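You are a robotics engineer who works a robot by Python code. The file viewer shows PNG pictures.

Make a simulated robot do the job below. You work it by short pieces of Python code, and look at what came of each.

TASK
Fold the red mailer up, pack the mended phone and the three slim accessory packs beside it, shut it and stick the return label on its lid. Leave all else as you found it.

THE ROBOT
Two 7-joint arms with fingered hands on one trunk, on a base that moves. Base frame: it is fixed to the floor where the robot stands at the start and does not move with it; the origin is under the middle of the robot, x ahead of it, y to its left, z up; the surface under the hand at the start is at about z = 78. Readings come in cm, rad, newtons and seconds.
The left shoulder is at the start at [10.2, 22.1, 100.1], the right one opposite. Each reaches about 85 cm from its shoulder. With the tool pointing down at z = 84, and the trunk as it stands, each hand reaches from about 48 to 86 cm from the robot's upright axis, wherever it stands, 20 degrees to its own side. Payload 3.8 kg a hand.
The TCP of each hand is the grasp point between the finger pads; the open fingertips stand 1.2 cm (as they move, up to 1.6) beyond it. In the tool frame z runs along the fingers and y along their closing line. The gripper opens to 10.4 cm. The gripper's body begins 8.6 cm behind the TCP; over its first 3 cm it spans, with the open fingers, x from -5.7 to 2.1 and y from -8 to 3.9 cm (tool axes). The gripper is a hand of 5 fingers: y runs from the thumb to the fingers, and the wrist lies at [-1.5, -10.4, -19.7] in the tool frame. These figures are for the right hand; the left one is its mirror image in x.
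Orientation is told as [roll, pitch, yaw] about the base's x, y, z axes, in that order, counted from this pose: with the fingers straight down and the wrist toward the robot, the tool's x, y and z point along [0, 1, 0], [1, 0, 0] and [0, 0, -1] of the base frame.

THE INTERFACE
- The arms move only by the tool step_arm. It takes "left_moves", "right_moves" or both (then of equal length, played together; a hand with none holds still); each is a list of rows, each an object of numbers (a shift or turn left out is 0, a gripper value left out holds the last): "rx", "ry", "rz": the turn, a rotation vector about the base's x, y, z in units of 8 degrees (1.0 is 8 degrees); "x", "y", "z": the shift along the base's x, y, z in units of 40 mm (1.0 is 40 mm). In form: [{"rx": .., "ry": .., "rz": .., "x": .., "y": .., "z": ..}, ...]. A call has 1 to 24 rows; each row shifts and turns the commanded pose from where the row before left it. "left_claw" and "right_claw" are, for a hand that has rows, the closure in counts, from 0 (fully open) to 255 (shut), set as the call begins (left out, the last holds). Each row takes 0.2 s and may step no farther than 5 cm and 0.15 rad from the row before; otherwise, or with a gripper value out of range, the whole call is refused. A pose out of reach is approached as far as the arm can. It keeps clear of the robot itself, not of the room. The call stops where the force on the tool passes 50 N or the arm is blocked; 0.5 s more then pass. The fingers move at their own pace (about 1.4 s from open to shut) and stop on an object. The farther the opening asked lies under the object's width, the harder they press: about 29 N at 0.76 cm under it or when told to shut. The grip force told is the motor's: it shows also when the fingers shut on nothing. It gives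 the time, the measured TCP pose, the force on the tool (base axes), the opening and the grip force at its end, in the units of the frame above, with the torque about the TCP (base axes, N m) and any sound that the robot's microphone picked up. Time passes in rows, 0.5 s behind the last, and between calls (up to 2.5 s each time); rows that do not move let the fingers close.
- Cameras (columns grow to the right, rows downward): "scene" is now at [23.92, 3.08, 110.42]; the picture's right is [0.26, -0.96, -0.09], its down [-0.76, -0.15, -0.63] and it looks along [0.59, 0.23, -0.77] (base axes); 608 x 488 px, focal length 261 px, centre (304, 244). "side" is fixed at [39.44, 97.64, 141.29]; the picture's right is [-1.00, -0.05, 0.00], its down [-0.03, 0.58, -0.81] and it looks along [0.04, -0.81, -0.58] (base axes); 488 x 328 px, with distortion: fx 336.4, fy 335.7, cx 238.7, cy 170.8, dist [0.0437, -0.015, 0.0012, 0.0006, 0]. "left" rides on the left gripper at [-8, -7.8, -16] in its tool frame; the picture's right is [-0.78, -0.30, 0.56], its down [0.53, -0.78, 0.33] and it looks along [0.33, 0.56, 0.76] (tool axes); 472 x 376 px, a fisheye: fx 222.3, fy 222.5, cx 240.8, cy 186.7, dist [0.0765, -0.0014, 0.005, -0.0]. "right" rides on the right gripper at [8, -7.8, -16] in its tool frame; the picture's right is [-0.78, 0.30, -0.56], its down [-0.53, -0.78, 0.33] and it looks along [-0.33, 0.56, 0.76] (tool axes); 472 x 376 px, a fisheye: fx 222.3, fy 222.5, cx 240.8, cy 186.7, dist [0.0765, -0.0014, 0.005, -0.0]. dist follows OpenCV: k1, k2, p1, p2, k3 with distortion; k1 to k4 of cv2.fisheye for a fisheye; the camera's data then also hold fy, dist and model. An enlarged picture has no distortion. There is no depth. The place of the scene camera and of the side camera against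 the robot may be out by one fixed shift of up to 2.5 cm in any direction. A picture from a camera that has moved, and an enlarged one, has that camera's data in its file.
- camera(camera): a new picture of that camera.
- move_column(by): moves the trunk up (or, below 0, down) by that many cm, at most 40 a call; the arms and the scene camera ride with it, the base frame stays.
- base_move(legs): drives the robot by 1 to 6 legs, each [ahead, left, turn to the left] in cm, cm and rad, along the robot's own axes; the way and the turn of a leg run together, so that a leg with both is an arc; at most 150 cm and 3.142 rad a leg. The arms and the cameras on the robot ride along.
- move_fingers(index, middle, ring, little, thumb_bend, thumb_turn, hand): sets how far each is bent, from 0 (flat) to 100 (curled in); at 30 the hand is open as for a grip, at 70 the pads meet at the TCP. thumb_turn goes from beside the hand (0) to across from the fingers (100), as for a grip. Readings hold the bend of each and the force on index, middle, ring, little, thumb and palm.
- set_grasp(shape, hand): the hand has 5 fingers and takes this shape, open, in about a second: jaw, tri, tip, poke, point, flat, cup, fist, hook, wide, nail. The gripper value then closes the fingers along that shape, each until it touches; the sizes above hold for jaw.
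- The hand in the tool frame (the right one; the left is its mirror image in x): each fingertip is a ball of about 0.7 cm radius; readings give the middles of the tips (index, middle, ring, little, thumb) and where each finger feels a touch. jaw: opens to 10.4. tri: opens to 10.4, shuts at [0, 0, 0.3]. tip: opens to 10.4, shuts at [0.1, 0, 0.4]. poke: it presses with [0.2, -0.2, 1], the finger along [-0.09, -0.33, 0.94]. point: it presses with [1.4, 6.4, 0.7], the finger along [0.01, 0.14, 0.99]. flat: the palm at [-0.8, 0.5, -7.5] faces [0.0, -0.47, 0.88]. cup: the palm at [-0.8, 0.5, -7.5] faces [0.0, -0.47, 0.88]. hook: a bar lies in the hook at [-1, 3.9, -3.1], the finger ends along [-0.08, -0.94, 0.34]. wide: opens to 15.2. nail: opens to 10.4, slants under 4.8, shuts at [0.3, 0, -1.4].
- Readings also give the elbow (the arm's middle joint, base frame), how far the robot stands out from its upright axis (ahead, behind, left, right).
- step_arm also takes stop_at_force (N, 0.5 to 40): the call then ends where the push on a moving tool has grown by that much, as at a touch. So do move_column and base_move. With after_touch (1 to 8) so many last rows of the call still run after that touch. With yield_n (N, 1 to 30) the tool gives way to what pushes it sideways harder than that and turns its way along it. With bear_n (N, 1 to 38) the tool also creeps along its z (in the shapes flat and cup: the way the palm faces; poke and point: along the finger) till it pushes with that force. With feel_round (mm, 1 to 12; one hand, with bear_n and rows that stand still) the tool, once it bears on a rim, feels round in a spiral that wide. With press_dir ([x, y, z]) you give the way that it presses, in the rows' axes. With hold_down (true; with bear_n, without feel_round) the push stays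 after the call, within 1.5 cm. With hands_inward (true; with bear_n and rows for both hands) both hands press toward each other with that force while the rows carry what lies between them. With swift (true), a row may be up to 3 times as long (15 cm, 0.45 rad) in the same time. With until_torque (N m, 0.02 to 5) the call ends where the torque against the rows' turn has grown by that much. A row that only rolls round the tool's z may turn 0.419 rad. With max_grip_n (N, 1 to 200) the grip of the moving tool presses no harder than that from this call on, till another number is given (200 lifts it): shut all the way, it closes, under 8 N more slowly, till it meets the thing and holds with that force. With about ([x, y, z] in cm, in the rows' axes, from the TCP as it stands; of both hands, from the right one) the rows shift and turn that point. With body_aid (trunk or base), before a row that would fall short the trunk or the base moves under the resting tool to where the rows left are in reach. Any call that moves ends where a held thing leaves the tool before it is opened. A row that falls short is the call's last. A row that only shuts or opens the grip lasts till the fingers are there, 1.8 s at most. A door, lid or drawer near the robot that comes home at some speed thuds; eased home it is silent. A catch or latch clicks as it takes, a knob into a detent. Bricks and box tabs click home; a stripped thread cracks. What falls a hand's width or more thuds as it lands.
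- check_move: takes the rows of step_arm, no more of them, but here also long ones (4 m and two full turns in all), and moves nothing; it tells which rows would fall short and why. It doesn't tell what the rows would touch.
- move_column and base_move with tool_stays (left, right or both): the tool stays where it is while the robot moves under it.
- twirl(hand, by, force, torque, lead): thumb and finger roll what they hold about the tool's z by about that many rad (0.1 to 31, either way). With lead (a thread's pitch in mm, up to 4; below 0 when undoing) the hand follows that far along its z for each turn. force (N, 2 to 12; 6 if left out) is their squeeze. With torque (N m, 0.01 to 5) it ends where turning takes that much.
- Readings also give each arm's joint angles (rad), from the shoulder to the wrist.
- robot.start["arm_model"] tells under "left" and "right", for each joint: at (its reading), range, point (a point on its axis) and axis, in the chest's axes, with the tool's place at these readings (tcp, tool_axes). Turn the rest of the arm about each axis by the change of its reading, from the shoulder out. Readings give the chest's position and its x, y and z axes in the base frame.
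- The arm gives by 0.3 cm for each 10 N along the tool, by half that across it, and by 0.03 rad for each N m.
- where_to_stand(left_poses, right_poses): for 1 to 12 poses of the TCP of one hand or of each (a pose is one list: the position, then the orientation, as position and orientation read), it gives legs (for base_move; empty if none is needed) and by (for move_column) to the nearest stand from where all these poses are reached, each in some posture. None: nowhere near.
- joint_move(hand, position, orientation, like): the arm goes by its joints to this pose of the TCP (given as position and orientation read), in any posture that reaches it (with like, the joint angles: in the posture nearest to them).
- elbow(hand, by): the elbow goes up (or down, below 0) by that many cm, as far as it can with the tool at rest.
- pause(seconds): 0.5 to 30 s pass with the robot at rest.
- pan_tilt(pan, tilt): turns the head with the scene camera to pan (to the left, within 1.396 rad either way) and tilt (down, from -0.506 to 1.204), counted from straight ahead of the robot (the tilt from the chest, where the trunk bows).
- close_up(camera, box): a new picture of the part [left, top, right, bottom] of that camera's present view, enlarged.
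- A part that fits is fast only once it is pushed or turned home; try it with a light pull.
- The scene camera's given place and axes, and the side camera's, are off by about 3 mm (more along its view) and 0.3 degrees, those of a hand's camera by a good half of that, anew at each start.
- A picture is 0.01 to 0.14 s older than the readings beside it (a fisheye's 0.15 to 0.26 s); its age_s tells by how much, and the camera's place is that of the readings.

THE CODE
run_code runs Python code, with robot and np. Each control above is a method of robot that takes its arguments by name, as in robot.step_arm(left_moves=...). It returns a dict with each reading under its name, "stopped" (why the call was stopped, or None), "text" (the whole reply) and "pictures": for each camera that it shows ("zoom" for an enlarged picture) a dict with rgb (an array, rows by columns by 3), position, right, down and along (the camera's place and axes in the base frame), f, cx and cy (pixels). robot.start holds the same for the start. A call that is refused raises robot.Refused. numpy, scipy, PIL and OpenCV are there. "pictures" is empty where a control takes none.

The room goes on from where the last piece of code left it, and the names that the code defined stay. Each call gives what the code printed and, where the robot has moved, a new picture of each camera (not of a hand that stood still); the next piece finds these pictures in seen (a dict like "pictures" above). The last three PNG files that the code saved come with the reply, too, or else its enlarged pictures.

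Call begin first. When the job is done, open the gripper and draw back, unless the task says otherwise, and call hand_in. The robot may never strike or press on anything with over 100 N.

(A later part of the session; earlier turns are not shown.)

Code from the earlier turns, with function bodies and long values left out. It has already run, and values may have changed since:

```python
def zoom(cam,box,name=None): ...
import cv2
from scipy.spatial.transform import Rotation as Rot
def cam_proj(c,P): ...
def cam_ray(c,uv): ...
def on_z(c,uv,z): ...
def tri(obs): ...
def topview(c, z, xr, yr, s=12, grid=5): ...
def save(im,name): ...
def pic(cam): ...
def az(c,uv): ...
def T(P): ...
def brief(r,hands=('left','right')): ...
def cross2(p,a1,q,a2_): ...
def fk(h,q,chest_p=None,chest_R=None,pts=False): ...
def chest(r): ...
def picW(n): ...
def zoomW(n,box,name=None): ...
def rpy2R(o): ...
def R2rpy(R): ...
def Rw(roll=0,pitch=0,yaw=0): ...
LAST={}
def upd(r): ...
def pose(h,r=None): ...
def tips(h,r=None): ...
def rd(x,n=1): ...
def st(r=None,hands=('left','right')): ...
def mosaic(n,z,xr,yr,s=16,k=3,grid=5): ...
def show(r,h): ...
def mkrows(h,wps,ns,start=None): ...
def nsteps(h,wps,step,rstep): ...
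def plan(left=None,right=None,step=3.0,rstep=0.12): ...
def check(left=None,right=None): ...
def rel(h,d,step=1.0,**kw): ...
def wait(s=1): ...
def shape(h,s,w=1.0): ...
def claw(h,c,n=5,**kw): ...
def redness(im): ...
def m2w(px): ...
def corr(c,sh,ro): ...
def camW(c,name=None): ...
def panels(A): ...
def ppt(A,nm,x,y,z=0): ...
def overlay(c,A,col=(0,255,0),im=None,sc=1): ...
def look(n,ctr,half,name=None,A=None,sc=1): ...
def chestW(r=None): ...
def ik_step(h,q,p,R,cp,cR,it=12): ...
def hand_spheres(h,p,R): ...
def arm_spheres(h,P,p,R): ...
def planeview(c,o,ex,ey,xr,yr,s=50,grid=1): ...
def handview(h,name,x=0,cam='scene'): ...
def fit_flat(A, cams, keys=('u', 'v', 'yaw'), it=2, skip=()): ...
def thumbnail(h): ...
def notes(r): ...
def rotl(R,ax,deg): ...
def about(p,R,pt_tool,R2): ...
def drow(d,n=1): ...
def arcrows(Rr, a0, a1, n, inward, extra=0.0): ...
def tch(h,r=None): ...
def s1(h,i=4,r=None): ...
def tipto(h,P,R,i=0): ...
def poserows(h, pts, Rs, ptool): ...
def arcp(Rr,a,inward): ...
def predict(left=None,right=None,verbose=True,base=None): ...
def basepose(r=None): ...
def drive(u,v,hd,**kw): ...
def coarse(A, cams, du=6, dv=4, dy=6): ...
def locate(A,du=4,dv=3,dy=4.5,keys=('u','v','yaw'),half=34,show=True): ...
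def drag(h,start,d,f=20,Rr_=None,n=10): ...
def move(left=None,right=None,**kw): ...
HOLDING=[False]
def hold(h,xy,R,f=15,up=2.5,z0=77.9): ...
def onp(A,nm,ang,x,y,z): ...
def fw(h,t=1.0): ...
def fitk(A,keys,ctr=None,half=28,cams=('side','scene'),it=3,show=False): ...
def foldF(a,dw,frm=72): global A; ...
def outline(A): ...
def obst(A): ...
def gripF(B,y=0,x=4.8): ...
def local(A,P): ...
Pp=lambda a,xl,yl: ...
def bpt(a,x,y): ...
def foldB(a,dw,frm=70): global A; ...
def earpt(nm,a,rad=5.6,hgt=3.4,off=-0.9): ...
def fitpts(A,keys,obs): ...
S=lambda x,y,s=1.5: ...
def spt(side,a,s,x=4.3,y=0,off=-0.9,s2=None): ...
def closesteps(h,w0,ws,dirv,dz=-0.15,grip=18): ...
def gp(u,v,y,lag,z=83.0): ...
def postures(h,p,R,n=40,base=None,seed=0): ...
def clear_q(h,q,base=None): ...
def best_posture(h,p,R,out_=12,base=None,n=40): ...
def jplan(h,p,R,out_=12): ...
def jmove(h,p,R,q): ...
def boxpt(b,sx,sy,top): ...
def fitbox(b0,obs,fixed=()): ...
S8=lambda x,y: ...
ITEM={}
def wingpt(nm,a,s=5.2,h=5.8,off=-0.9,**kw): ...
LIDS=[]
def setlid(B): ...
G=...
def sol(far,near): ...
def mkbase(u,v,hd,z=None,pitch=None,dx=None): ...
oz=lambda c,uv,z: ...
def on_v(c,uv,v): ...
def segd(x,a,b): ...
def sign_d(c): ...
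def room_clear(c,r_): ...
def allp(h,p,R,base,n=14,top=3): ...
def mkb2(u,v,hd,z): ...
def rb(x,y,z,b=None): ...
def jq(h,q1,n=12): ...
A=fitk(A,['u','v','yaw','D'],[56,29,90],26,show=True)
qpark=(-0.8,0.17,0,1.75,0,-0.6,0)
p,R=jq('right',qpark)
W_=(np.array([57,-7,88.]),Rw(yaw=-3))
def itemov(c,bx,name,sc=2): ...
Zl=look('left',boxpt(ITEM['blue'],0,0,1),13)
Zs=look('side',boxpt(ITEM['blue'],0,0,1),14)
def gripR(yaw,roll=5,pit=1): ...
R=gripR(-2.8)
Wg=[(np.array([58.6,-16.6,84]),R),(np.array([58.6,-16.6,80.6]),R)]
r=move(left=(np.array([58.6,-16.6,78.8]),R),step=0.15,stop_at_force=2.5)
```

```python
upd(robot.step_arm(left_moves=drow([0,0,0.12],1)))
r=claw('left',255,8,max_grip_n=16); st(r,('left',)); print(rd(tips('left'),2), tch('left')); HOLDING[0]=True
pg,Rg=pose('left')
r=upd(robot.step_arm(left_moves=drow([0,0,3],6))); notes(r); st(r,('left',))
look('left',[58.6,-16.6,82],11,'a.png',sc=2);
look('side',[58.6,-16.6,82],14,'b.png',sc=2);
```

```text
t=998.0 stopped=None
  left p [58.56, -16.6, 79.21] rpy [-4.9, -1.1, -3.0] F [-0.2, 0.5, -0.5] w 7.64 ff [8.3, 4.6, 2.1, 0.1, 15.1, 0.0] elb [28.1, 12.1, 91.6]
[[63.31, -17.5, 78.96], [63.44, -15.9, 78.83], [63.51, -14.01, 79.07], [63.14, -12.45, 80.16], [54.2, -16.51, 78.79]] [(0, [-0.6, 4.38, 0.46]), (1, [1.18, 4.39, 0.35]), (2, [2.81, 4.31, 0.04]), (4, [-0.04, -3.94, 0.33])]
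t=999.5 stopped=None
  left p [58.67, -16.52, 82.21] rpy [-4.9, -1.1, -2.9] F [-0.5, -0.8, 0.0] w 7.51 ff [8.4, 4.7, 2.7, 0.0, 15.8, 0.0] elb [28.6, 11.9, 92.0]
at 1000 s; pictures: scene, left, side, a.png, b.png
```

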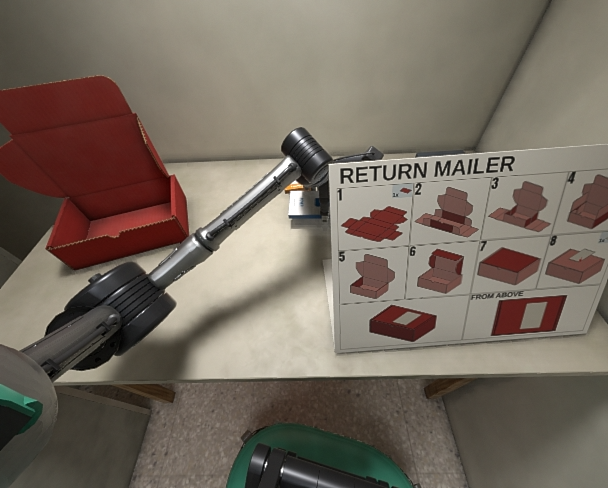

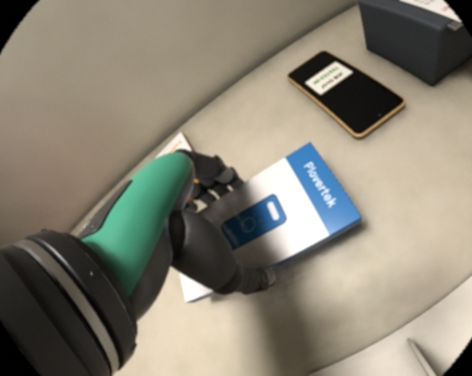

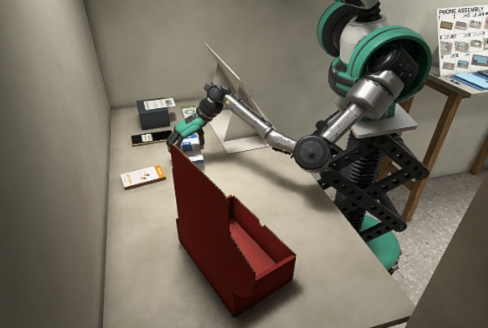

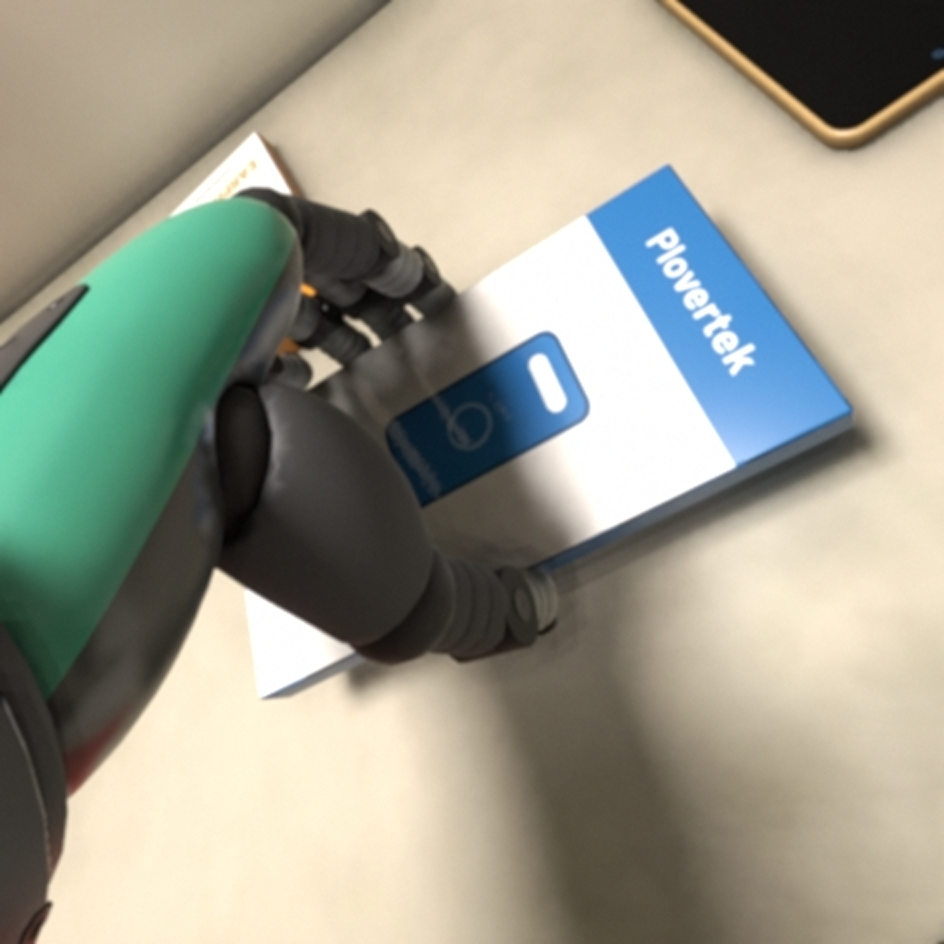

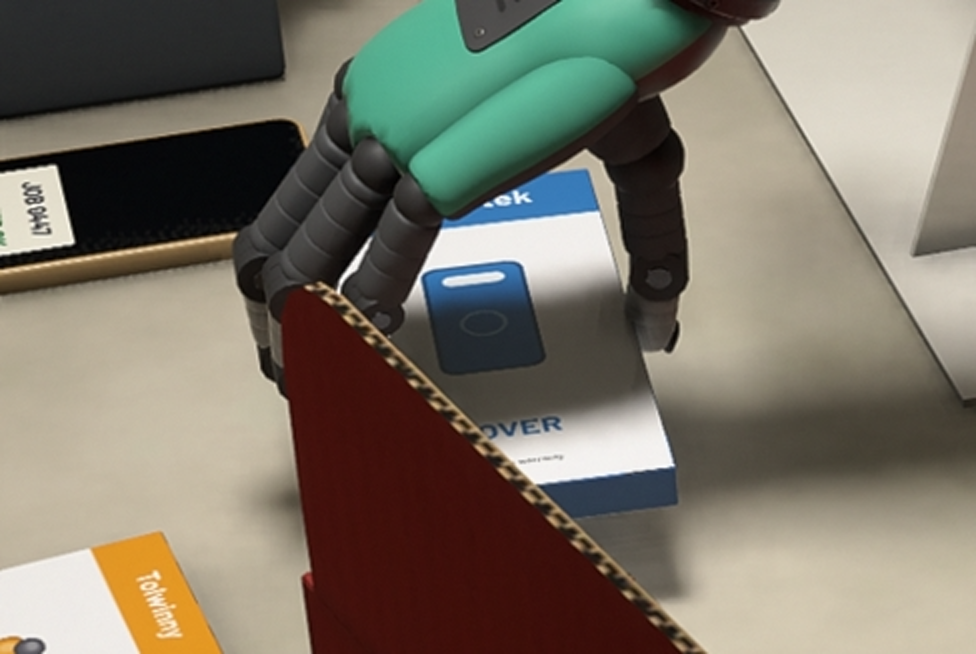

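```python
def bl(x,y,z,B=None):
    B=B or A; a=np.radians(B['yaw']); return np.array([B['u']+x*np.cos(a)-y*np.sin(a),B['v']+x*np.sin(a)+y*np.cos(a),z])
Wc=[(np.array([58.6,-8,84]),gripR(-3)),(np.array([54,2,89]),gripR(0)),(bl(-10,-12,90),gripR(10)),(bl(-9,0,90),gripR(A['yaw'])),(bl(-2,0,89.5),gripR(A['yaw']))]
predict(left=Wc); check(left=Wc)
```

```text
pred left err 0.000 q [-0.14, 1.03, 0.61, 1.9, 0.85, -1.33, 0.57] elb [11.8, 33.4, 98.2] {'table': 6.3, 'sign': 3.9, 'lid': 6.2}
 pred arm-arm 41.4
every row is in reach
left fingertips at the last pose, as now bent (base frame): [[45.5, 47.0, 89.2], [44.5, 48.4, 89.1], [43.5, 49.7, 89.3], [42.2, 50.8, 90.5], [37.8, 42.0, 89.2]]
at 1000 s; pictures: scene, side
```

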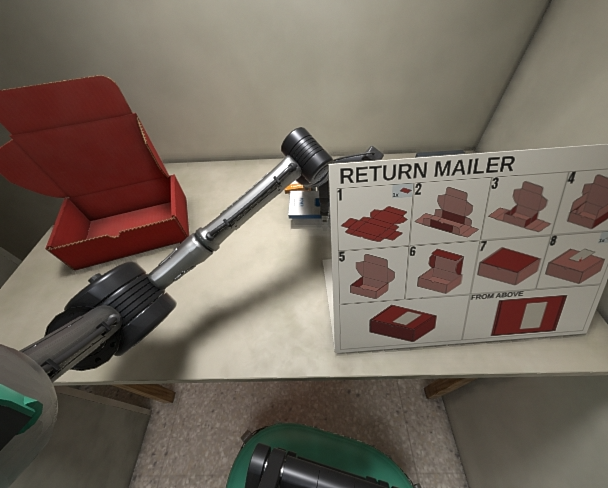

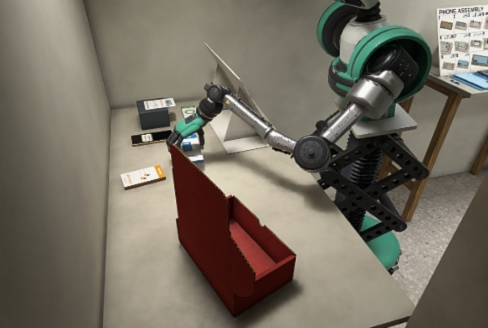

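```python
for w in Wc[:3]: r=move(left=w,step=2,rstep=0.08)
r=move(left=Wc[3:],step=1.5,rstep=0.08)
upd(robot.pan_tilt(pan=0.85,tilt=0.72))
A=fitk(A,['u','v','yaw','D'],[56,29,88],24,show=True)
look('left',bl(0,0,84),16,'a.png',A,sc=2);
```

```text
t=1000.9 stopped=None
  left p [58.33, -8.1, 84.12] rpy [-4.8, -0.7, -2.9] F [0.1, 0.9, -0.1] w 7.47 ff [8.4, 4.7, 2.6, 0.0, 15.8, 0.0] elb [26.7, 18.1, 92.7]
t=1002.7 stopped=None
  left p [54.01, 1.97, 88.92] rpy [-4.9, -0.9, -0.4] F [0.3, -0.0, -0.6] w 7.53 ff [7.7, 4.4, 2.7, 0.1, 14.7, 0.0] elb [22.0, 27.0, 95.4]
t=1004.8 stopped=None
  left p [49.96, 15.26, 90.0] rpy [-5.0, -1.4, 10.5] F [0.3, 0.3, -0.2] w 7.53 ff [7.6, 4.4, 2.6, 0.0, 14.7, 0.1] elb [12.9, 32.4, 97.1]
t=1007.8 stopped=None
  left p [53.71, 28.57, 89.43] rpy [-5.0, -0.5, 17.4] F [-0.6, -0.1, 0.1] w 7.53 ff [7.9, 4.5, 2.2, 0.1, 14.5, 0.0] elb [11.9, 32.9, 97.6]
fit 283 rms 1.82 {'u': 55.74, 'v': 29.43, 'yaw': 17.38, 'D': 2.77}
at 1009 s; pictures: scene, left, side, z1.png, z2.png, a.png
```

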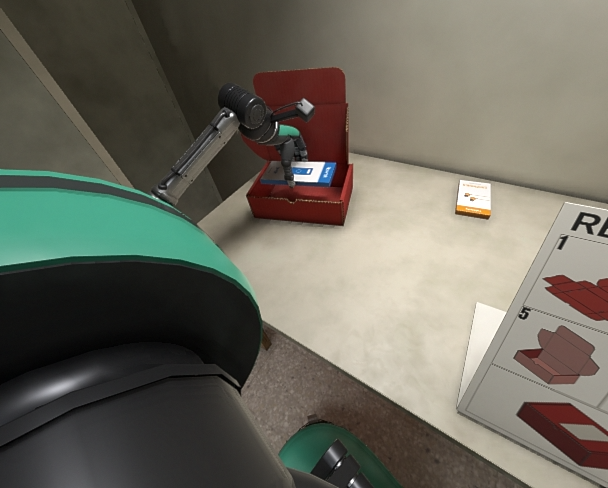

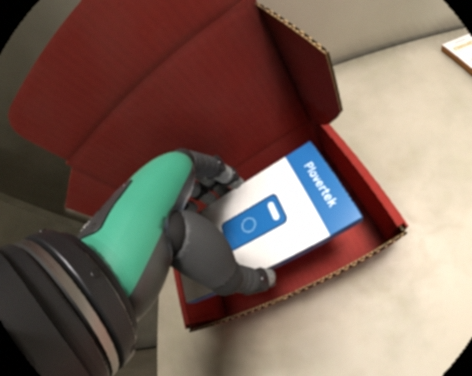

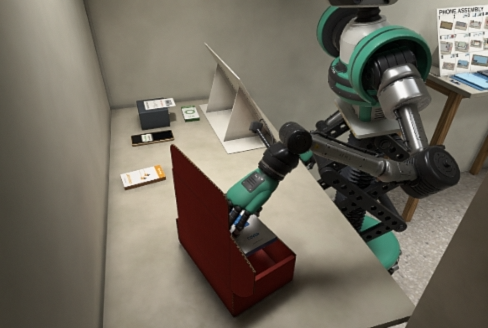

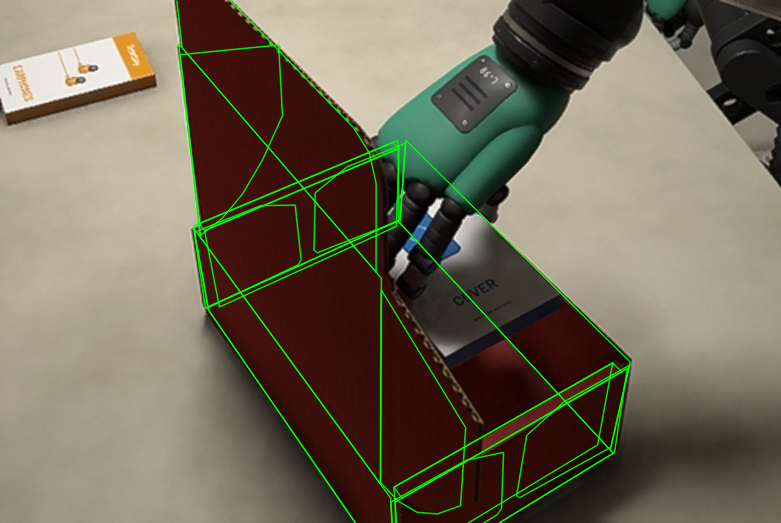

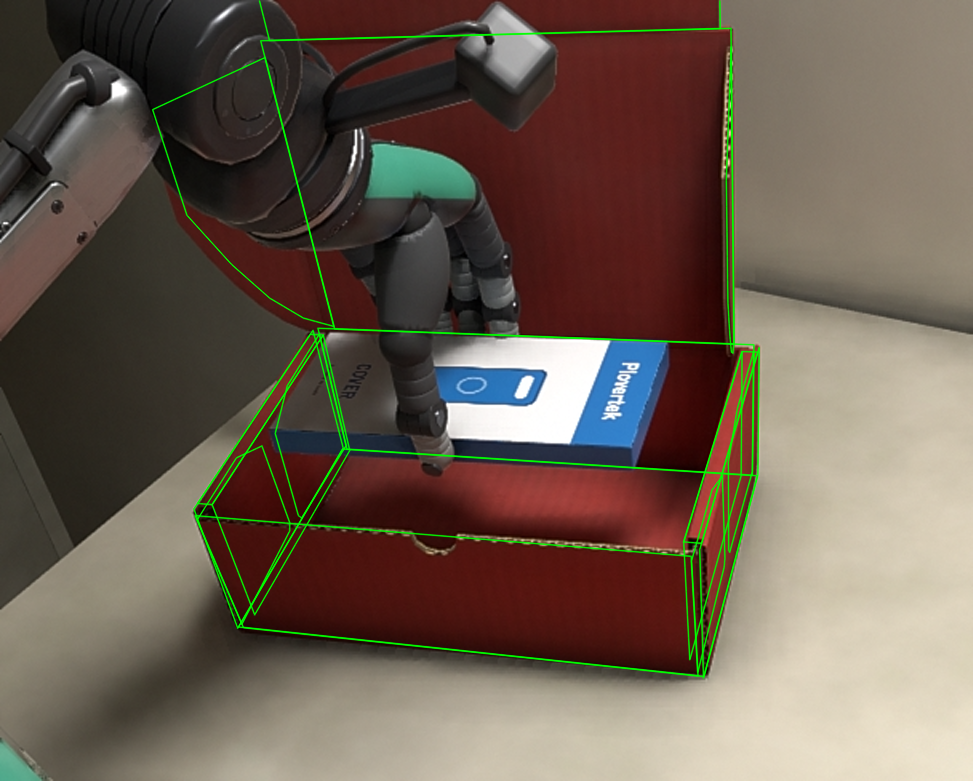

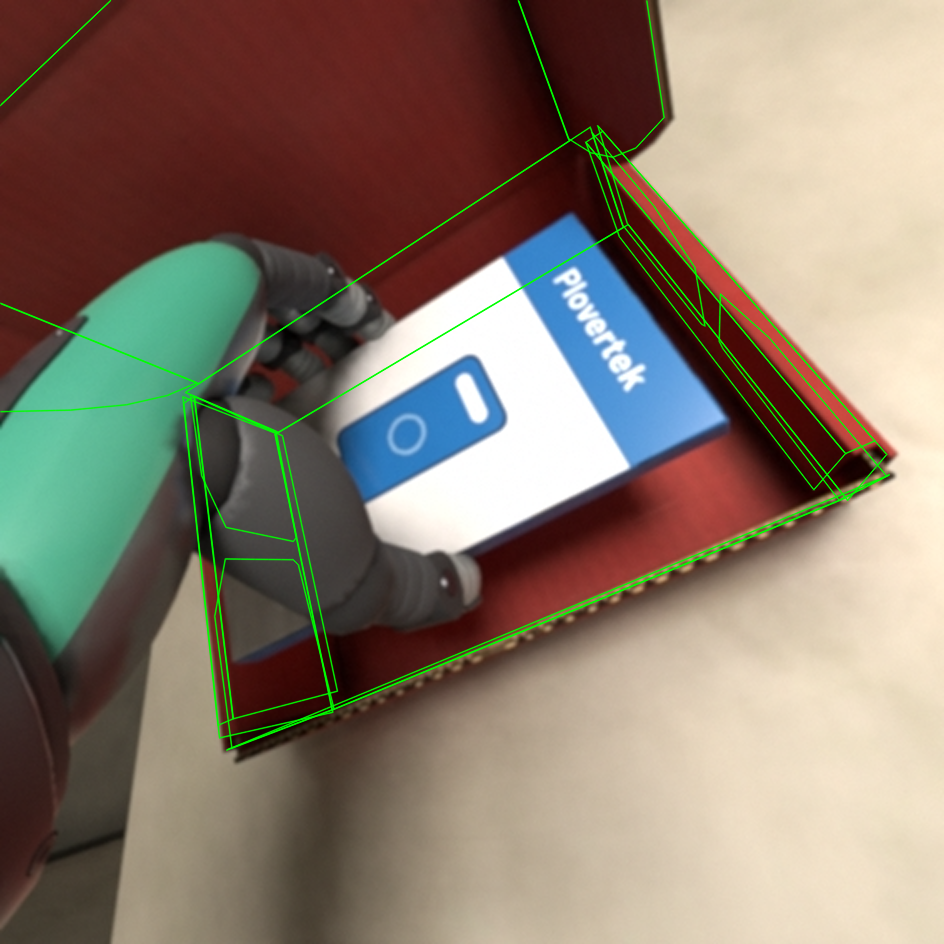

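```python
R=gripR(A['yaw'])
r=move(left=[(bl(-0.1,-0.2,88),R),(bl(-0.1,-0.2,81),R)],step=1,stop_at_force=3)
if not r['stopped']:
    r=move(left=(bl(-0.1,-0.2,79.0),R),step=0.15,stop_at_force=2.5)
print(rd(tips('left'),2))
look('left',bl(0,0,80),14,'a.png',sc=2);
```

```text
t=1013.6 stopped=None
  left p [56.0, 29.25, 80.7] rpy [-4.9, -1.1, 17.5] F [0.3, 0.8, -1.0] w 7.53 ff [8.0, 4.3, 2.1, 0.1, 14.5, 0.0] elb [12.1, 32.3, 95.9]
t=1016.8 stopped=stopped in row 12 (left hand): the force on the tool changed by as much as was asked; the commanded pose now lies on the row's line, as far along as the tool got
  left p [55.57, 29.13, 79.55] rpy [-4.9, -1.3, 17.5] F [-0.2, 0.2, 1.4] w 7.47 ff [7.6, 5.2, 2.8, 0.1, 15.2, 0.0] elb [11.8, 31.7, 95.1]
[[60.34, 29.95, 79.31], [59.9, 31.49, 79.18], [59.34, 33.21, 79.36], [58.41, 34.61, 80.51], [51.32, 27.72, 79.14]]
at 1017 s; pictures: scene, left, side, a.png
```

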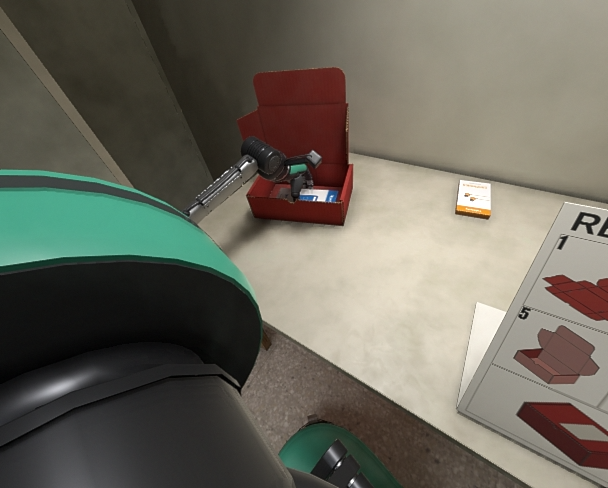

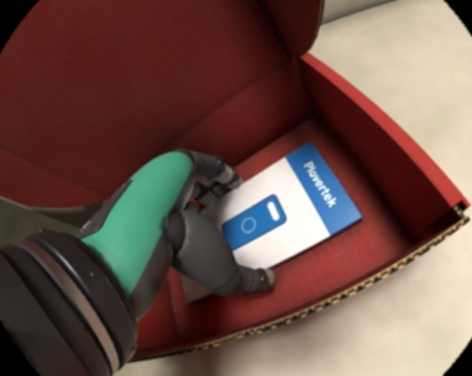

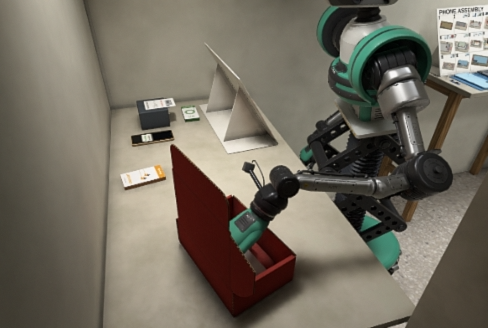

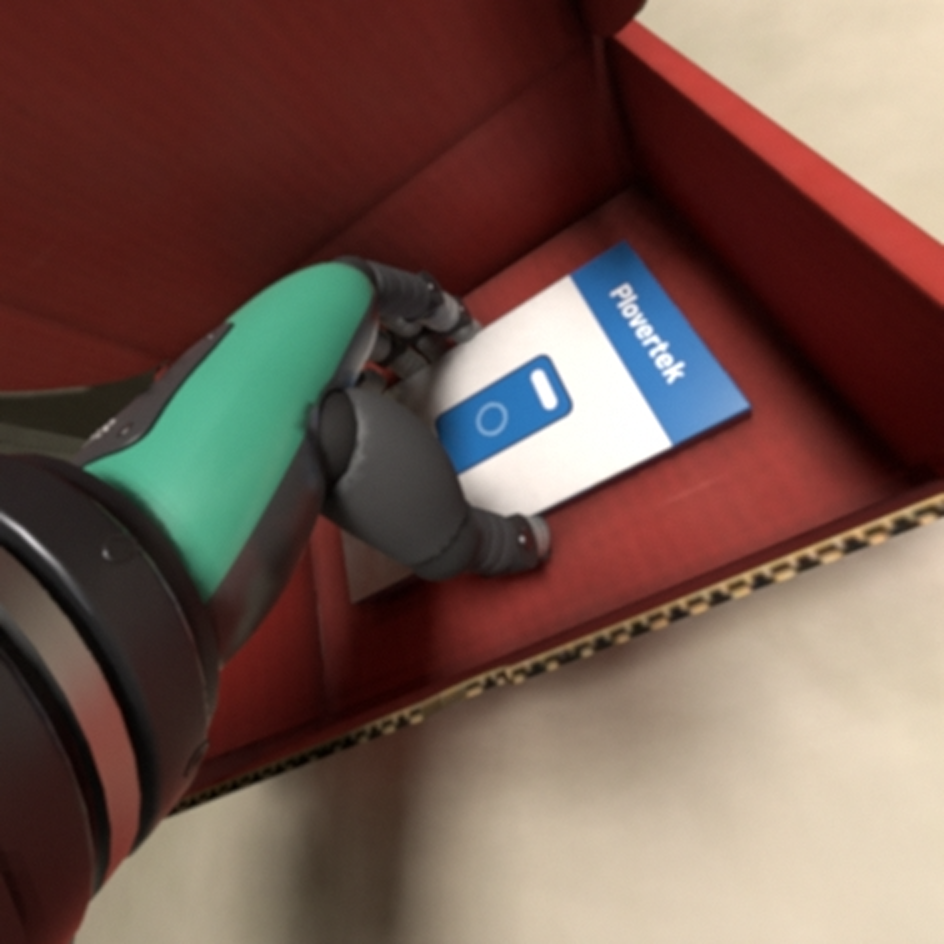

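```python
HOLDING[0]=False
r=claw('left',28,6); st(r,('left',)); print(rd(np.array(LAST['left_fingertips']),2))
r=move(left=[(bl(-0.1,-0.2,83),R),(bl(-0.4,-0.2,89),R),(bl(-6,0,92),R)],step=1.2)
Zl=look('left',bl(0,0,80),15,'a.png',A,sc=2);
```

```text
t=1018.9 stopped=None
  left p [55.58, 29.12, 79.54] rpy [-4.9, -1.1, 17.5] F [-0.5, 0.4, 0.3] w 9.34 ff [0.0, 0.4, 0.0, 0.1, 0.3, 0.0] elb [11.8, 31.7, 95.1]
[[-0.57, 5.33, 0.43], [1.15, 5.4, 0.4], [2.69, 5.34, 0.03], [4.3, 5.24, -1.7], [0.01, -5.49, 0.31]]
t=1022.5 stopped=None
  left p [49.9, 27.74, 91.89] rpy [-5.0, -1.0, 17.2] F [-0.6, -0.9, 0.8] w 9.33 ff [0.0, 0.0, 0.1, 0.1, 0.1, 0.0] elb [9.9, 32.4, 95.8]
at 1023 s; pictures: scene, left, side, a.png
```

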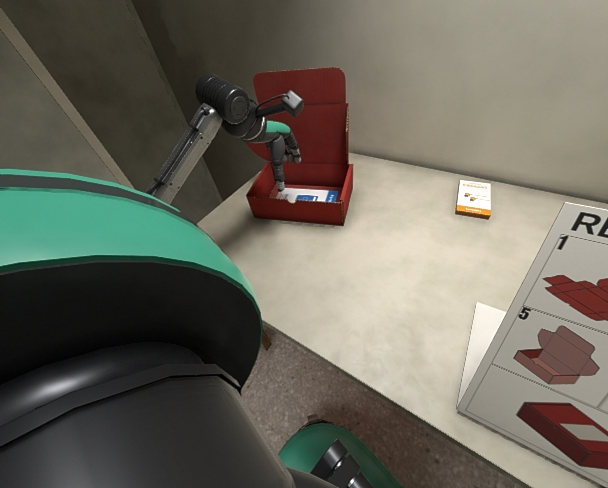

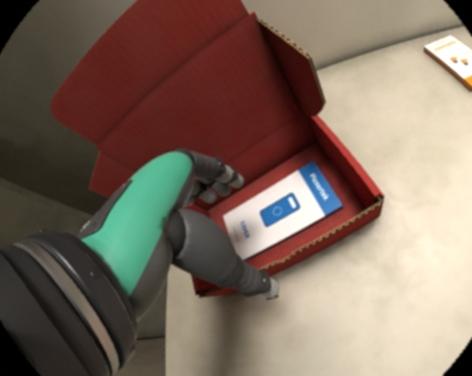

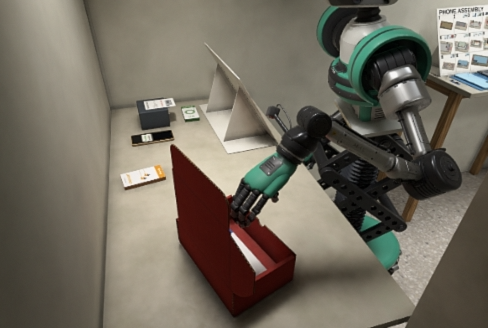

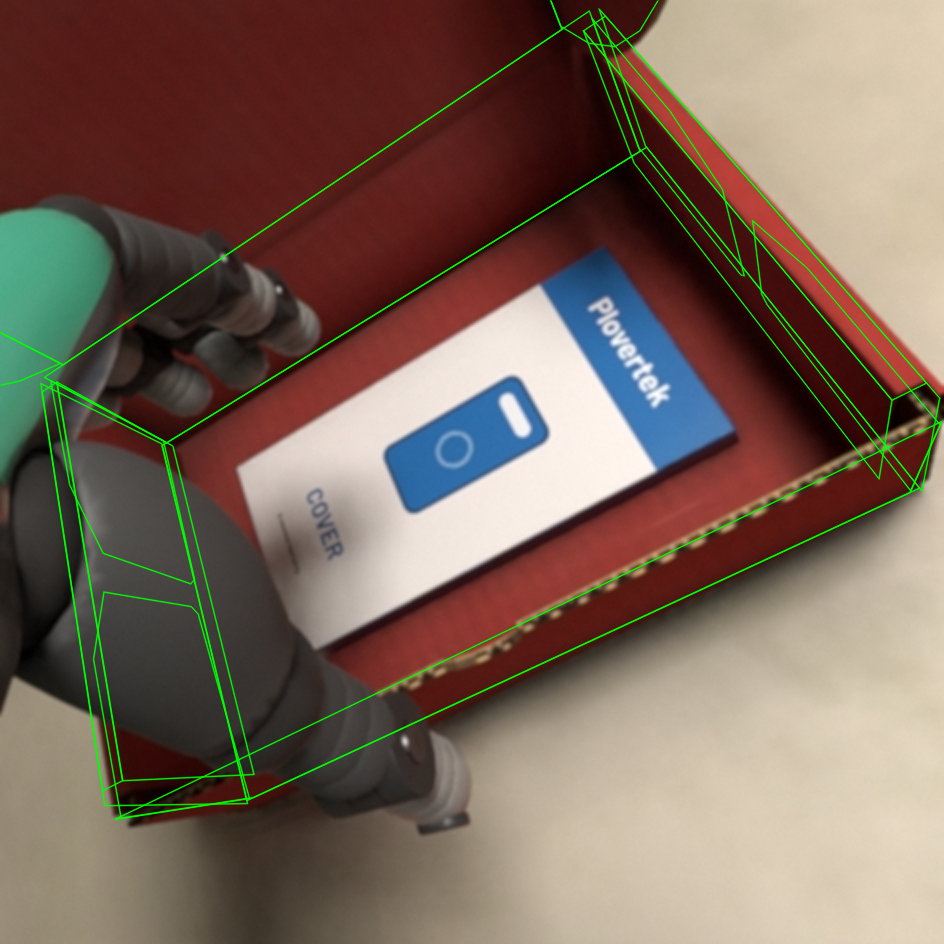

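```python
r=move(left=[(bl(-9,-10,92),Rw(yaw=5)),(np.array([56,2,90]),Rw(yaw=-30))],step=2.5,left_claw=0)
G['phone']=([69.3,-32.6,79.2],gripR(-88)); G['green']=([51.7,-48.5,78.6],rotl(Rw(yaw=-90),'y',0)); G['orange']=([73.9,-8.5,79.2],gripR(-81))
for b_ in [(-0.5,-18,-28,106),(-0.5,-18,-28,102),(-0.5,-16,-35,104),(-1,-14,-35,100)]:
    bs=mkbase(*b_); print(' base',b_)
    for k in ('phone','green','orange'):
        p,R=G[k]; print('  ',k,end=''); allp('left',p,R,bs,n=12,top=1)
```

```text
t=1025.5 stopped=None
  left p [56.11, 1.74, 90.08] rpy [-0.3, 0.2, -29.9] F [-0.1, -0.2, 0.8] w 9.55 ff [0.0, 0.0, 0.0, 0.1, 0.0, 0.0] elb [24.0, 28.1, 98.8]
 base (-0.5, -18, -28, 106)
   phone    [1.56, 0.59, -1.19, 0.89, 1.81, -1.2, -0.87] [45.9, -1.8, 98.9] {'wall': 7.2, 'table': 7.1, 'sign': 7.4, 'prn': 4.5}
   green    [1.63, 0.46, -1.47, 1.41, 1.49, -0.91, -0.17] [45.8, -6.0, 99.6] {'table': 6.7, 'sign': 2.9, 'prn': 1.7}
   orange    [1.16, 0.72, -0.16, 0.87, 1.24, -1.65, -1.14] [43.0, 5.4, 93.3] {'wall': 3.9, 'table': 7.1}
 base (-0.5, -18, -28, 102)
   phone    [1.52, 0.61, -0.9, 1.04, 1.59, -1.35, -0.75] [46.9, -1.2, 93.2] {'wall': 7.2, 'table': 7.1, 'sign': 7.7, 'prn': 4.5}
   green    [1.69, 0.49, -1.37, 1.51, 1.45, -1.02, -0.1] [47.4, -5.7, 96.0] {'table': 6.7, 'sign': 2.9, 'prn': 1.7}
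   orange    [1.28, 0.95, -0.52, 1.01, 1.61, -1.55, -1.02] [43.8, 9.6, 92.5] {'wall': 3.9, 'table': 6.6, 'lid': 7.4}
 base (-0.5, -16, -35, 104)
   phone    [1.4, 0.76, -0.86, 1.11, 1.61, -1.29, -0.74] [47.6, -0.2, 94.4] {'wall': 7.2, 'table': 7.1, 'prn': 4.5}
   green    [1.54, 0.6, -1.26, 1.54, 1.35, -1.04, -0.09] [47.9, -5.7, 95.5] {'table': 6.7, 'sign': 2.9, 'prn': 1.7}
   orange    [1.03, 1.08, -0.36, 1.08, 1.66, -1.49, -1.02] [43.8, 10.9, 93.9] {'wall': 3.9, 'table': 7.1, 'lid': 6.7}
 base (-1, -14, -35, 100)
   phone    [2.27, 0.78, -2.19, 1.15, -0.61, 0.93, 2.24] [49.0, 0.9, 104.7] {'wall': 7.2, 'table': 7.1, 'prn': 4.5}
   green    [1.66, 0.56, -1.23, 1.54, 1.37, -1.11, -0.05] [48.9, -5.9, 92.9] {'table': 6.7, 'sign': 2.9, 'prn': 1.7}
   orange    [-0.38, 2.28, -0.05, 1.16, 0.12, 1.05, 1.62] [45.3, 7.8, 110.8] {'wall': 3.9, 'table': 7.1}
at 1026 s; pictures: scene, left, side
```

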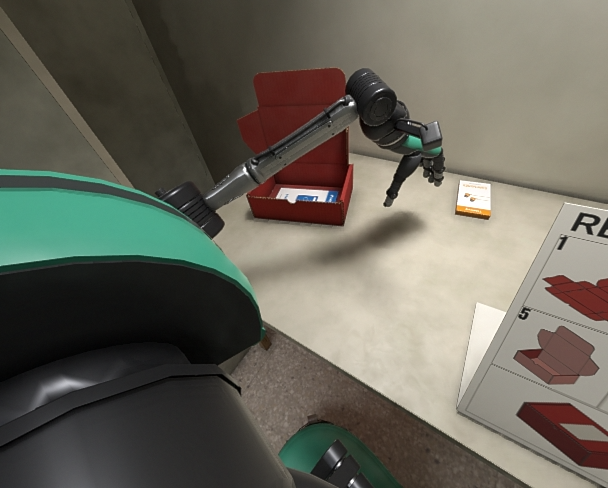

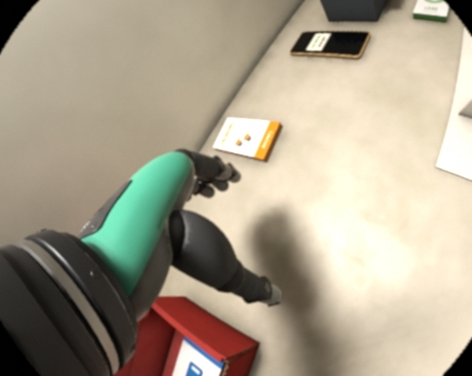

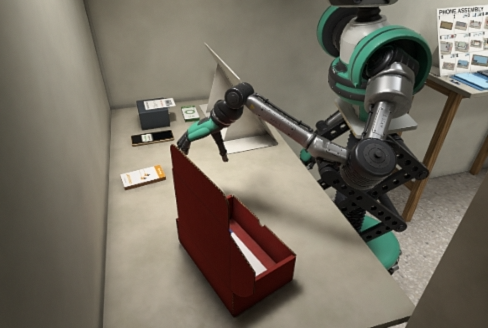

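```python
p,R=pose('right'); w=(p+[2,0,6],R); predict(right=w); move(right=w,guard=False)
upd(robot.pan_tilt(pan=0.6,tilt=0.6))
drive(-6,-16,-26,tool_stays='left')
r=upd(robot.move_column(by=-9,tool_stays='left')); notes(r); st(r); print(chestW()[0], LAST['stands out'], LAST['left_joint angles'])
```

```text
pred right err 0.000 q [-0.89, 0.2, 0.02, 2.03, 0.0, -0.73, 0.03] elb [-28.0, -34.8, 95.4] {}
 pred arm-arm 45.6
t=1028.6 stopped=None
  right p [-1.74, -40.11, 51.84] rpy [-6.3, 23.7, -9.2] F [-0.1, -0.3, 0.5] w 0.0 ff [0.1, 0.1, 0.0, 0.2, 0.0, 0.1] elb [-28.2, -36.1, 95.5]
t=1034.0 stopped=None
  left p [56.15, 1.67, 90.07] rpy [0.1, 0.1, -29.8] F [-0.6, -0.5, 0.5] w 9.55 ff [0.0, 0.0, 0.0, 0.1, 0.0, 0.1] elb [21.4, 26.1, 101.8]
  right p [-9.22, -44.04, 51.95] rpy [-6.4, 23.7, -21.1] F [-0.9, 0.2, 0.8] w 0.0 ff [0.0, 0.0, 0.0, 0.0, 0.0, 0.1] elb [-34.5, -34.6, 95.5]
base [-5.5, -15.7, -26.1]
t=1036.1 stopped=None
  left p [56.15, 1.75, 90.19] rpy [0.1, 0.1, -29.8] F [0.3, -0.2, -0.5] w 9.55 ff [0.0, 0.1, 0.0, 0.1, 0.0, 0.0] elb [25.1, 25.1, 93.6]
  right p [-9.35, -43.89, 43.0] rpy [-6.4, 23.9, -21.1] F [-0.5, -0.2, 0.5] w 0.0 ff [0.1, 0.0, 0.0, 0.0, 0.1, 0.0] elb [-32.4, -34.7, 88.0]
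[ -0.46564406 -18.67589022 102.72      ] [55.4, 38.5, 57.0, 34.2] [0.01, 1.23, 0.771, 2.058, 1.337, -1.482, 0.183]
at 1036 s; pictures: scene, right, side
```

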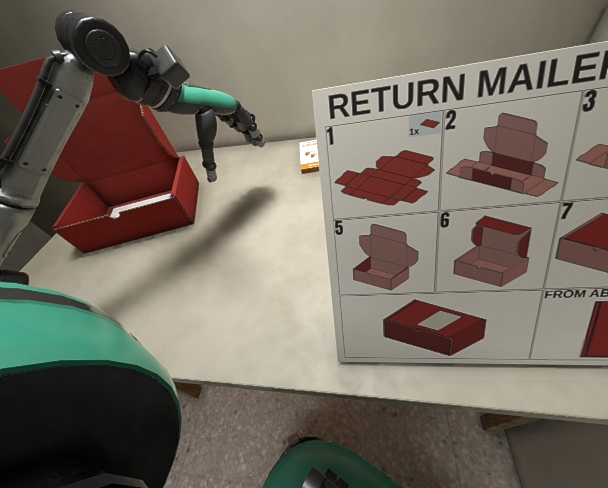

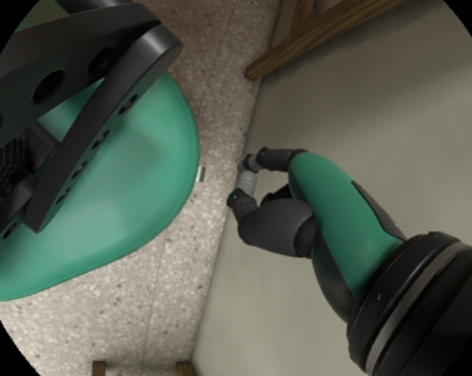

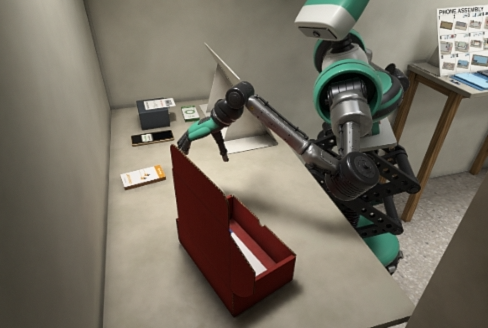

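```python
drive(-1.3,-17,-29,tool_stays='left')
Wph=[(np.array([63,-8,89]),gripR(-55)),(np.array([68,-20,88]),gripR(-80)),(np.array([69.3,-29,87]),gripR(-88))]
predict(left=Wph+[G['phone']]); check(left=Wph+[G['phone']]);
```

```text
t=1040.3 stopped=None
  left p [56.22, 1.56, 90.13] rpy [0.1, -0.2, -30.0] F [-0.1, 0.0, -0.3] w 9.55 ff [0.1, 0.0, 0.0, 0.0, 0.0, 0.0] elb [27.3, 21.2, 87.7]
  right p [-6.42, -45.2, 42.84] rpy [-6.5, 24.0, -23.9] F [0.1, -0.6, -0.5] w 0.0 ff [0.1, 0.0, 0.1, 0.1, 0.0, 0.1] elb [-29.5, -34.8, 88.3]
base [-1.7, -17.6, -28.9]
 pred left err 0.001 q [-0.97, 2.56, 0.84, 0.96, 2.78, -0.95, -1.1] elb [46.5, -2.8, 106.7] {'wall': 7.2, 'table': 3.5, 'sign': 5.9, 'prn': 4.5, 'lid': 9.4}
 pred arm-arm 44.7
every row is in reach
left fingertips at the last pose, as now bent (base frame): [[77.6, -13.8, 79.1], [79.2, -13.2, 78.8], [80.9, -12.7, 79.1], [82.3, -11.8, 80.8], [74.0, -2.6, 79.0]]
at 1041 s; pictures: scene, right, side
```

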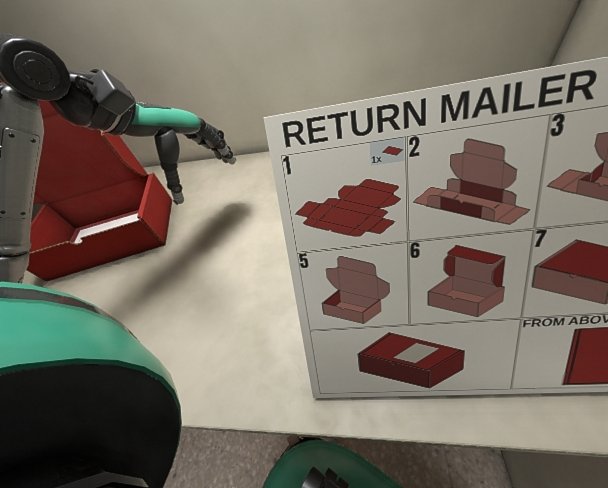

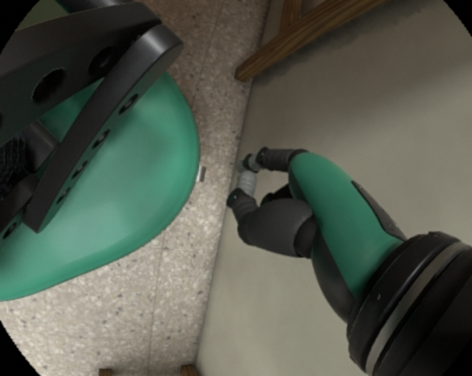

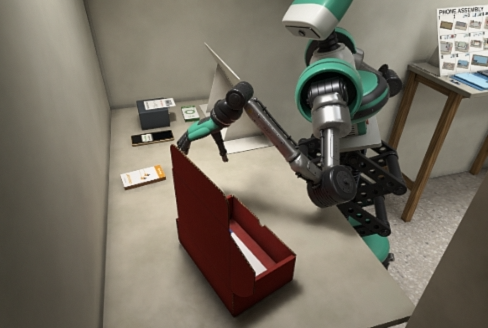

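```python
print(LAST['left_joint angles'])
w=(np.array([66,-12,90]),gripR(-65))
S_=postures('left',*w,n=30)
S_=[(q,P) for q,P in S_ if q[1]<1.4 and q[5]<0]
S_.sort(key=lambda x:x[1][3][2])
for q,P in S_: print(rd(q,2),rd(P[3]))
```

```text
[-0.04, 0.988, 0.998, 2.21, 1.29, -1.684, 0.117]
[1.04, 0.66, 0.19, 1.6, 1.08, -1.93, -0.46] [41.6, 4.8, 86.2]
[1.03, 0.69, 0.17, 1.6, 1.12, -1.91, -0.44] [41.5, 5.7, 86.5]
[1.01, 0.78, 0.1, 1.6, 1.22, -1.83, -0.41] [41.3, 7.9, 87.6]
[1.01, 0.8, 0.08, 1.6, 1.24, -1.82, -0.41] [41.2, 8.2, 87.8]
[1.01, 0.81, 0.08, 1.6, 1.25, -1.81, -0.4] [41.2, 8.5, 87.9]
[1.0, 0.94, -0.03, 1.6, 1.38, -1.7, -0.37] [40.7, 11.2, 89.8]
[1.0, 0.94, -0.03, 1.6, 1.38, -1.7, -0.37] [40.7, 11.2, 89.9]
[1.01, 1.01, -0.1, 1.6, 1.45, -1.63, -0.36] [40.4, 12.7, 91.2]
[1.02, 1.03, -0.12, 1.6, 1.47, -1.62, -0.36] [40.4, 12.9, 91.5]
[1.02, 1.03, -0.12, 1.6, 1.47, -1.61, -0.36] [40.4, 13.0, 91.5]
[1.05, 1.12, -0.23, 1.6, 1.56, -1.53, -0.36] [40.0, 14.5, 93.5]
[1.05, 1.12, -0.24, 1.6, 1.56, -1.53, -0.36] [40.0, 14.6, 93.5]
[1.07, 1.15, -0.27, 1.6, 1.58, -1.51, -0.36] [39.9, 14.9, 94.0]
[1.09, 1.17, -0.31, 1.6, 1.61, -1.48, -0.36] [39.7, 15.3, 94.6]
[1.1, 1.19, -0.33, 1.6, 1.62, -1.47, -0.36] [39.7, 15.5, 94.9]
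[1.1, 1.19, -0.34, 1.6, 1.63, -1.47, -0.36] [39.7, 15.5, 95.0]
[1.32, 1.31, -0.67, 1.6, 1.77, -1.34, -0.37] [39.0, 17.1, 98.4]
[1.37, 1.33, -0.74, 1.6, 1.79, -1.32, -0.38] [38.9, 17.3, 98.9]
[1.66, 1.38, -1.09, 1.6, 1.87, -1.25, -0.4] [38.6, 17.8, 100.9]
[2.05, 1.4, -1.54, 1.6, 1.95, -1.19, -0.42] [38.2, 18.1, 102.8]
[2.29, -0.29, 1.81, 1.6, -1.35, -1.72, -1.83] [38.2, -20.7, 112.2]
[2.32, -0.28, 1.84, 1.6, -1.38, -1.7, -1.83] [38.1, -20.4, 112.8]
[2.76, -0.02, 2.36, 1.6, -1.88, -1.24, -1.81] [36.1, -11.4, 122.5]
at 1041 s; pictures: none, as the robot has not moved
```

```python
_rc3=room_clear
def room_clear(c,r_):
    d=_rc3(c,r_)
    if LIDS and r_>=4.5:
        x=local(A,c); d['tray']=np.linalg.norm([max(abs(x[0])-8.3,0),max(abs(x[1])-12,0),max(x[2]-8,0)])-r_
    return d
q1=(1.05,1.12,-0.23,1.6,1.56,-1.53,-0.36)
p,R=jq('left',q1)
```

```text
min {'part': 24.2, 'wall': 11.9, 'table': 1.5, 'sign': 11.7, 'rwall': 47.8, 'prn': 28.0, 'lid': 9.4, 'tray': 5.4}
 path [[56.0, 2.0, 90.0], [59.0, -3.0, 89.0], [61.0, -7.0, 89.0], [64.0, -10.0, 90.0], [66.0, -12.0, 90.0]]  elb [[27.0, 21.0, 88.0], [31.0, 19.0, 88.0], [35.0, 17.0, 89.0], [38.0, 16.0, 91.0], [40.0, 15.0, 93.0]]
at 1041 s; pictures: none, as the robot has not moved
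```

```python
r=jmove('left',p,R,q1)
Wph=[(np.array([68,-20,89]),gripR(-80)),(np.array([69.3,-27,87]),gripR(-88))]
predict(left=Wph+[G['phone']])
r=move(left=Wph[0],step=2,rstep=0.08)
r=move(left=Wph[1],step=2,rstep=0.08); print(LAST['left_joint angles'])
Zl=look('left',boxpt(ITEM['phone'],0,0,1),13); itemov(Zl,ITEM['phone'],'a.png')
```

```text
t=1045.3 stopped=None
  left p [66.03, -11.91, 89.93] rpy [-5.2, -1.1, -65.1] F [0.3, 0.5, -0.4] w 9.55 ff [0.0, 0.0, 0.1, 0.1, 0.0, 0.0] elb [39.8, 14.1, 93.1]
  q [1.028, 1.108, -0.204, 1.606, 1.548, -1.538, -0.361]
 pred left err 0.000 q [1.41, 0.5, -0.6, 0.96, 1.34, -1.46, -0.81] elb [45.2, -4.0, 91.6] {'wall': 7.2, 'table': 5.7, 'sign': 5.7, 'prn': 4.5, 'tray': 4.6}
 pred arm-arm 43.5
t=1047.4 stopped=None
  left p [68.1, -20.16, 89.05] rpy [-4.8, -1.0, -80.1] F [0.7, 0.5, -0.3] w 9.55 ff [0.0, 0.0, 0.0, 0.1, 0.0, 0.0] elb [44.1, 5.8, 92.7]
t=1048.8 stopped=None
  left p [69.21, -26.94, 86.73] rpy [-5.3, -0.9, -87.7] F [0.0, 0.3, -0.7] w 9.55 ff [0.1, 0.0, 0.0, 0.1, 0.0, 0.1] elb [45.7, -0.5, 93.4]
[1.456, 0.62, -0.522, 1.086, 1.391, -1.632, -0.744]
at 1049 s; pictures: scene, left, side, a.png
```

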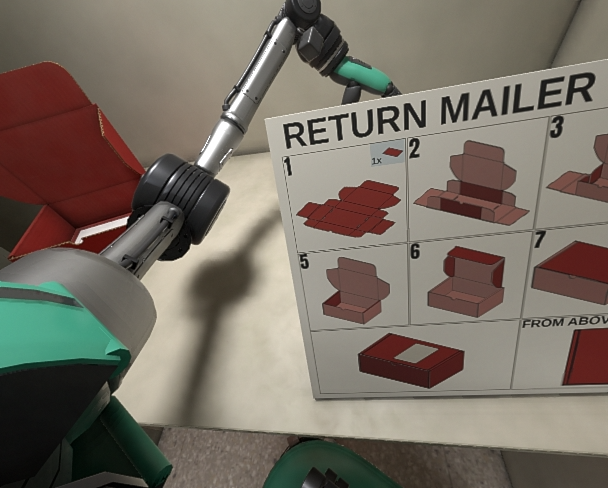

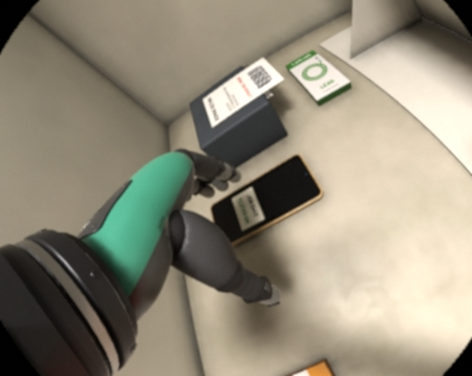

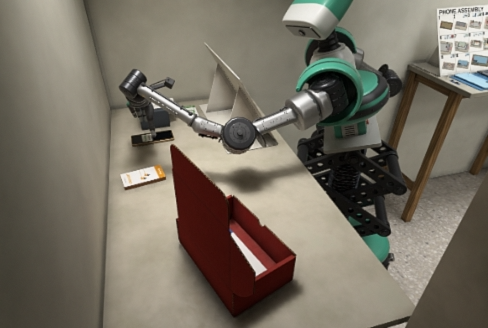

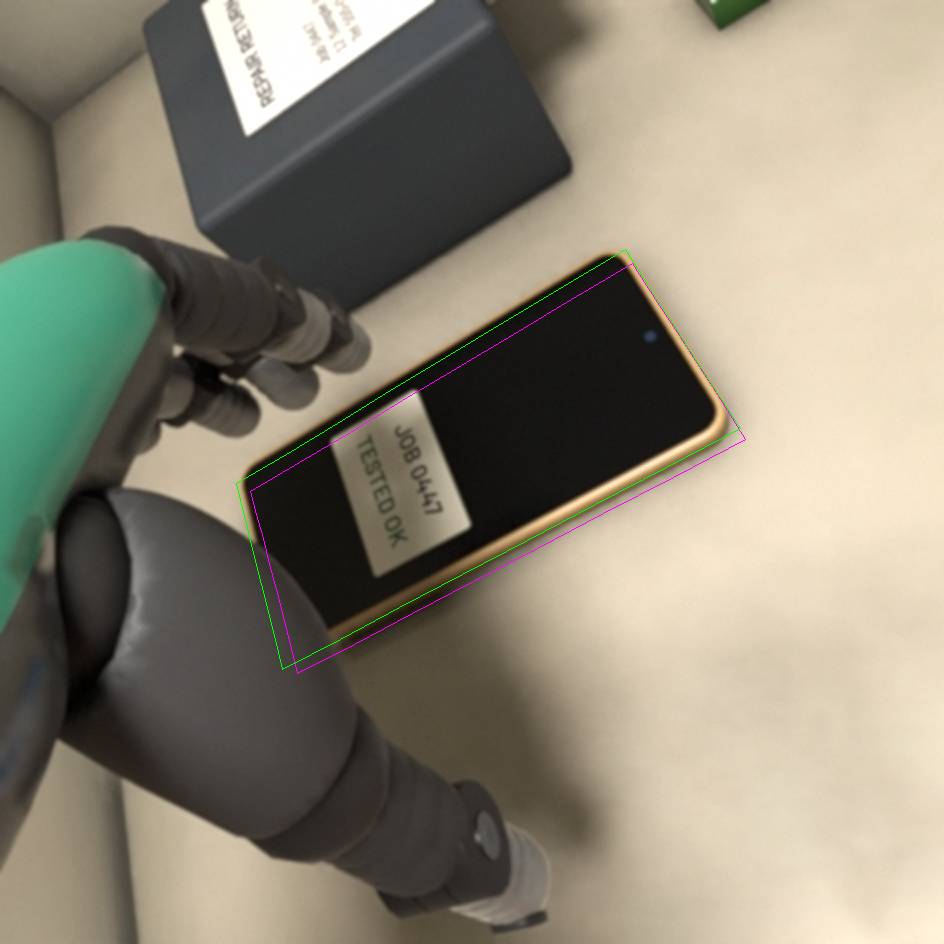

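```python
print('printer corner',rd(oz(Zl,np.array([572,172])/2,78.1)),rd(oz(Zl,np.array([350,310])/2,78.1)))
for px in [(430,545),(620,467),(400,372),(560,277),(672,320),(250,520)]: print(px,rd(oz(Zl,np.array(px)/2,78.7)))
Zp=look('left',[63,-46.5,83],14); itemov(Zp,ITEM['green'],'a.png')
Zq=look('left',[62,-46.5,85],7,'b.png',sc=2)
```

```text
printer corner [62.1, -40.8, 78.1] [71.3, -40.6, 78.1]
(430, 545) [71.0, -30.5, 78.7]
(620, 467) [64.9, -30.0, 78.7]
(400, 372) [70.1, -36.6, 78.7]
(560, 277) [64.0, -36.8, 78.7]
(672, 320) [61.7, -33.4, 78.7]
(250, 520) [76.9, -34.3, 78.7]
at 1052 s; pictures: a.png, b.png
```

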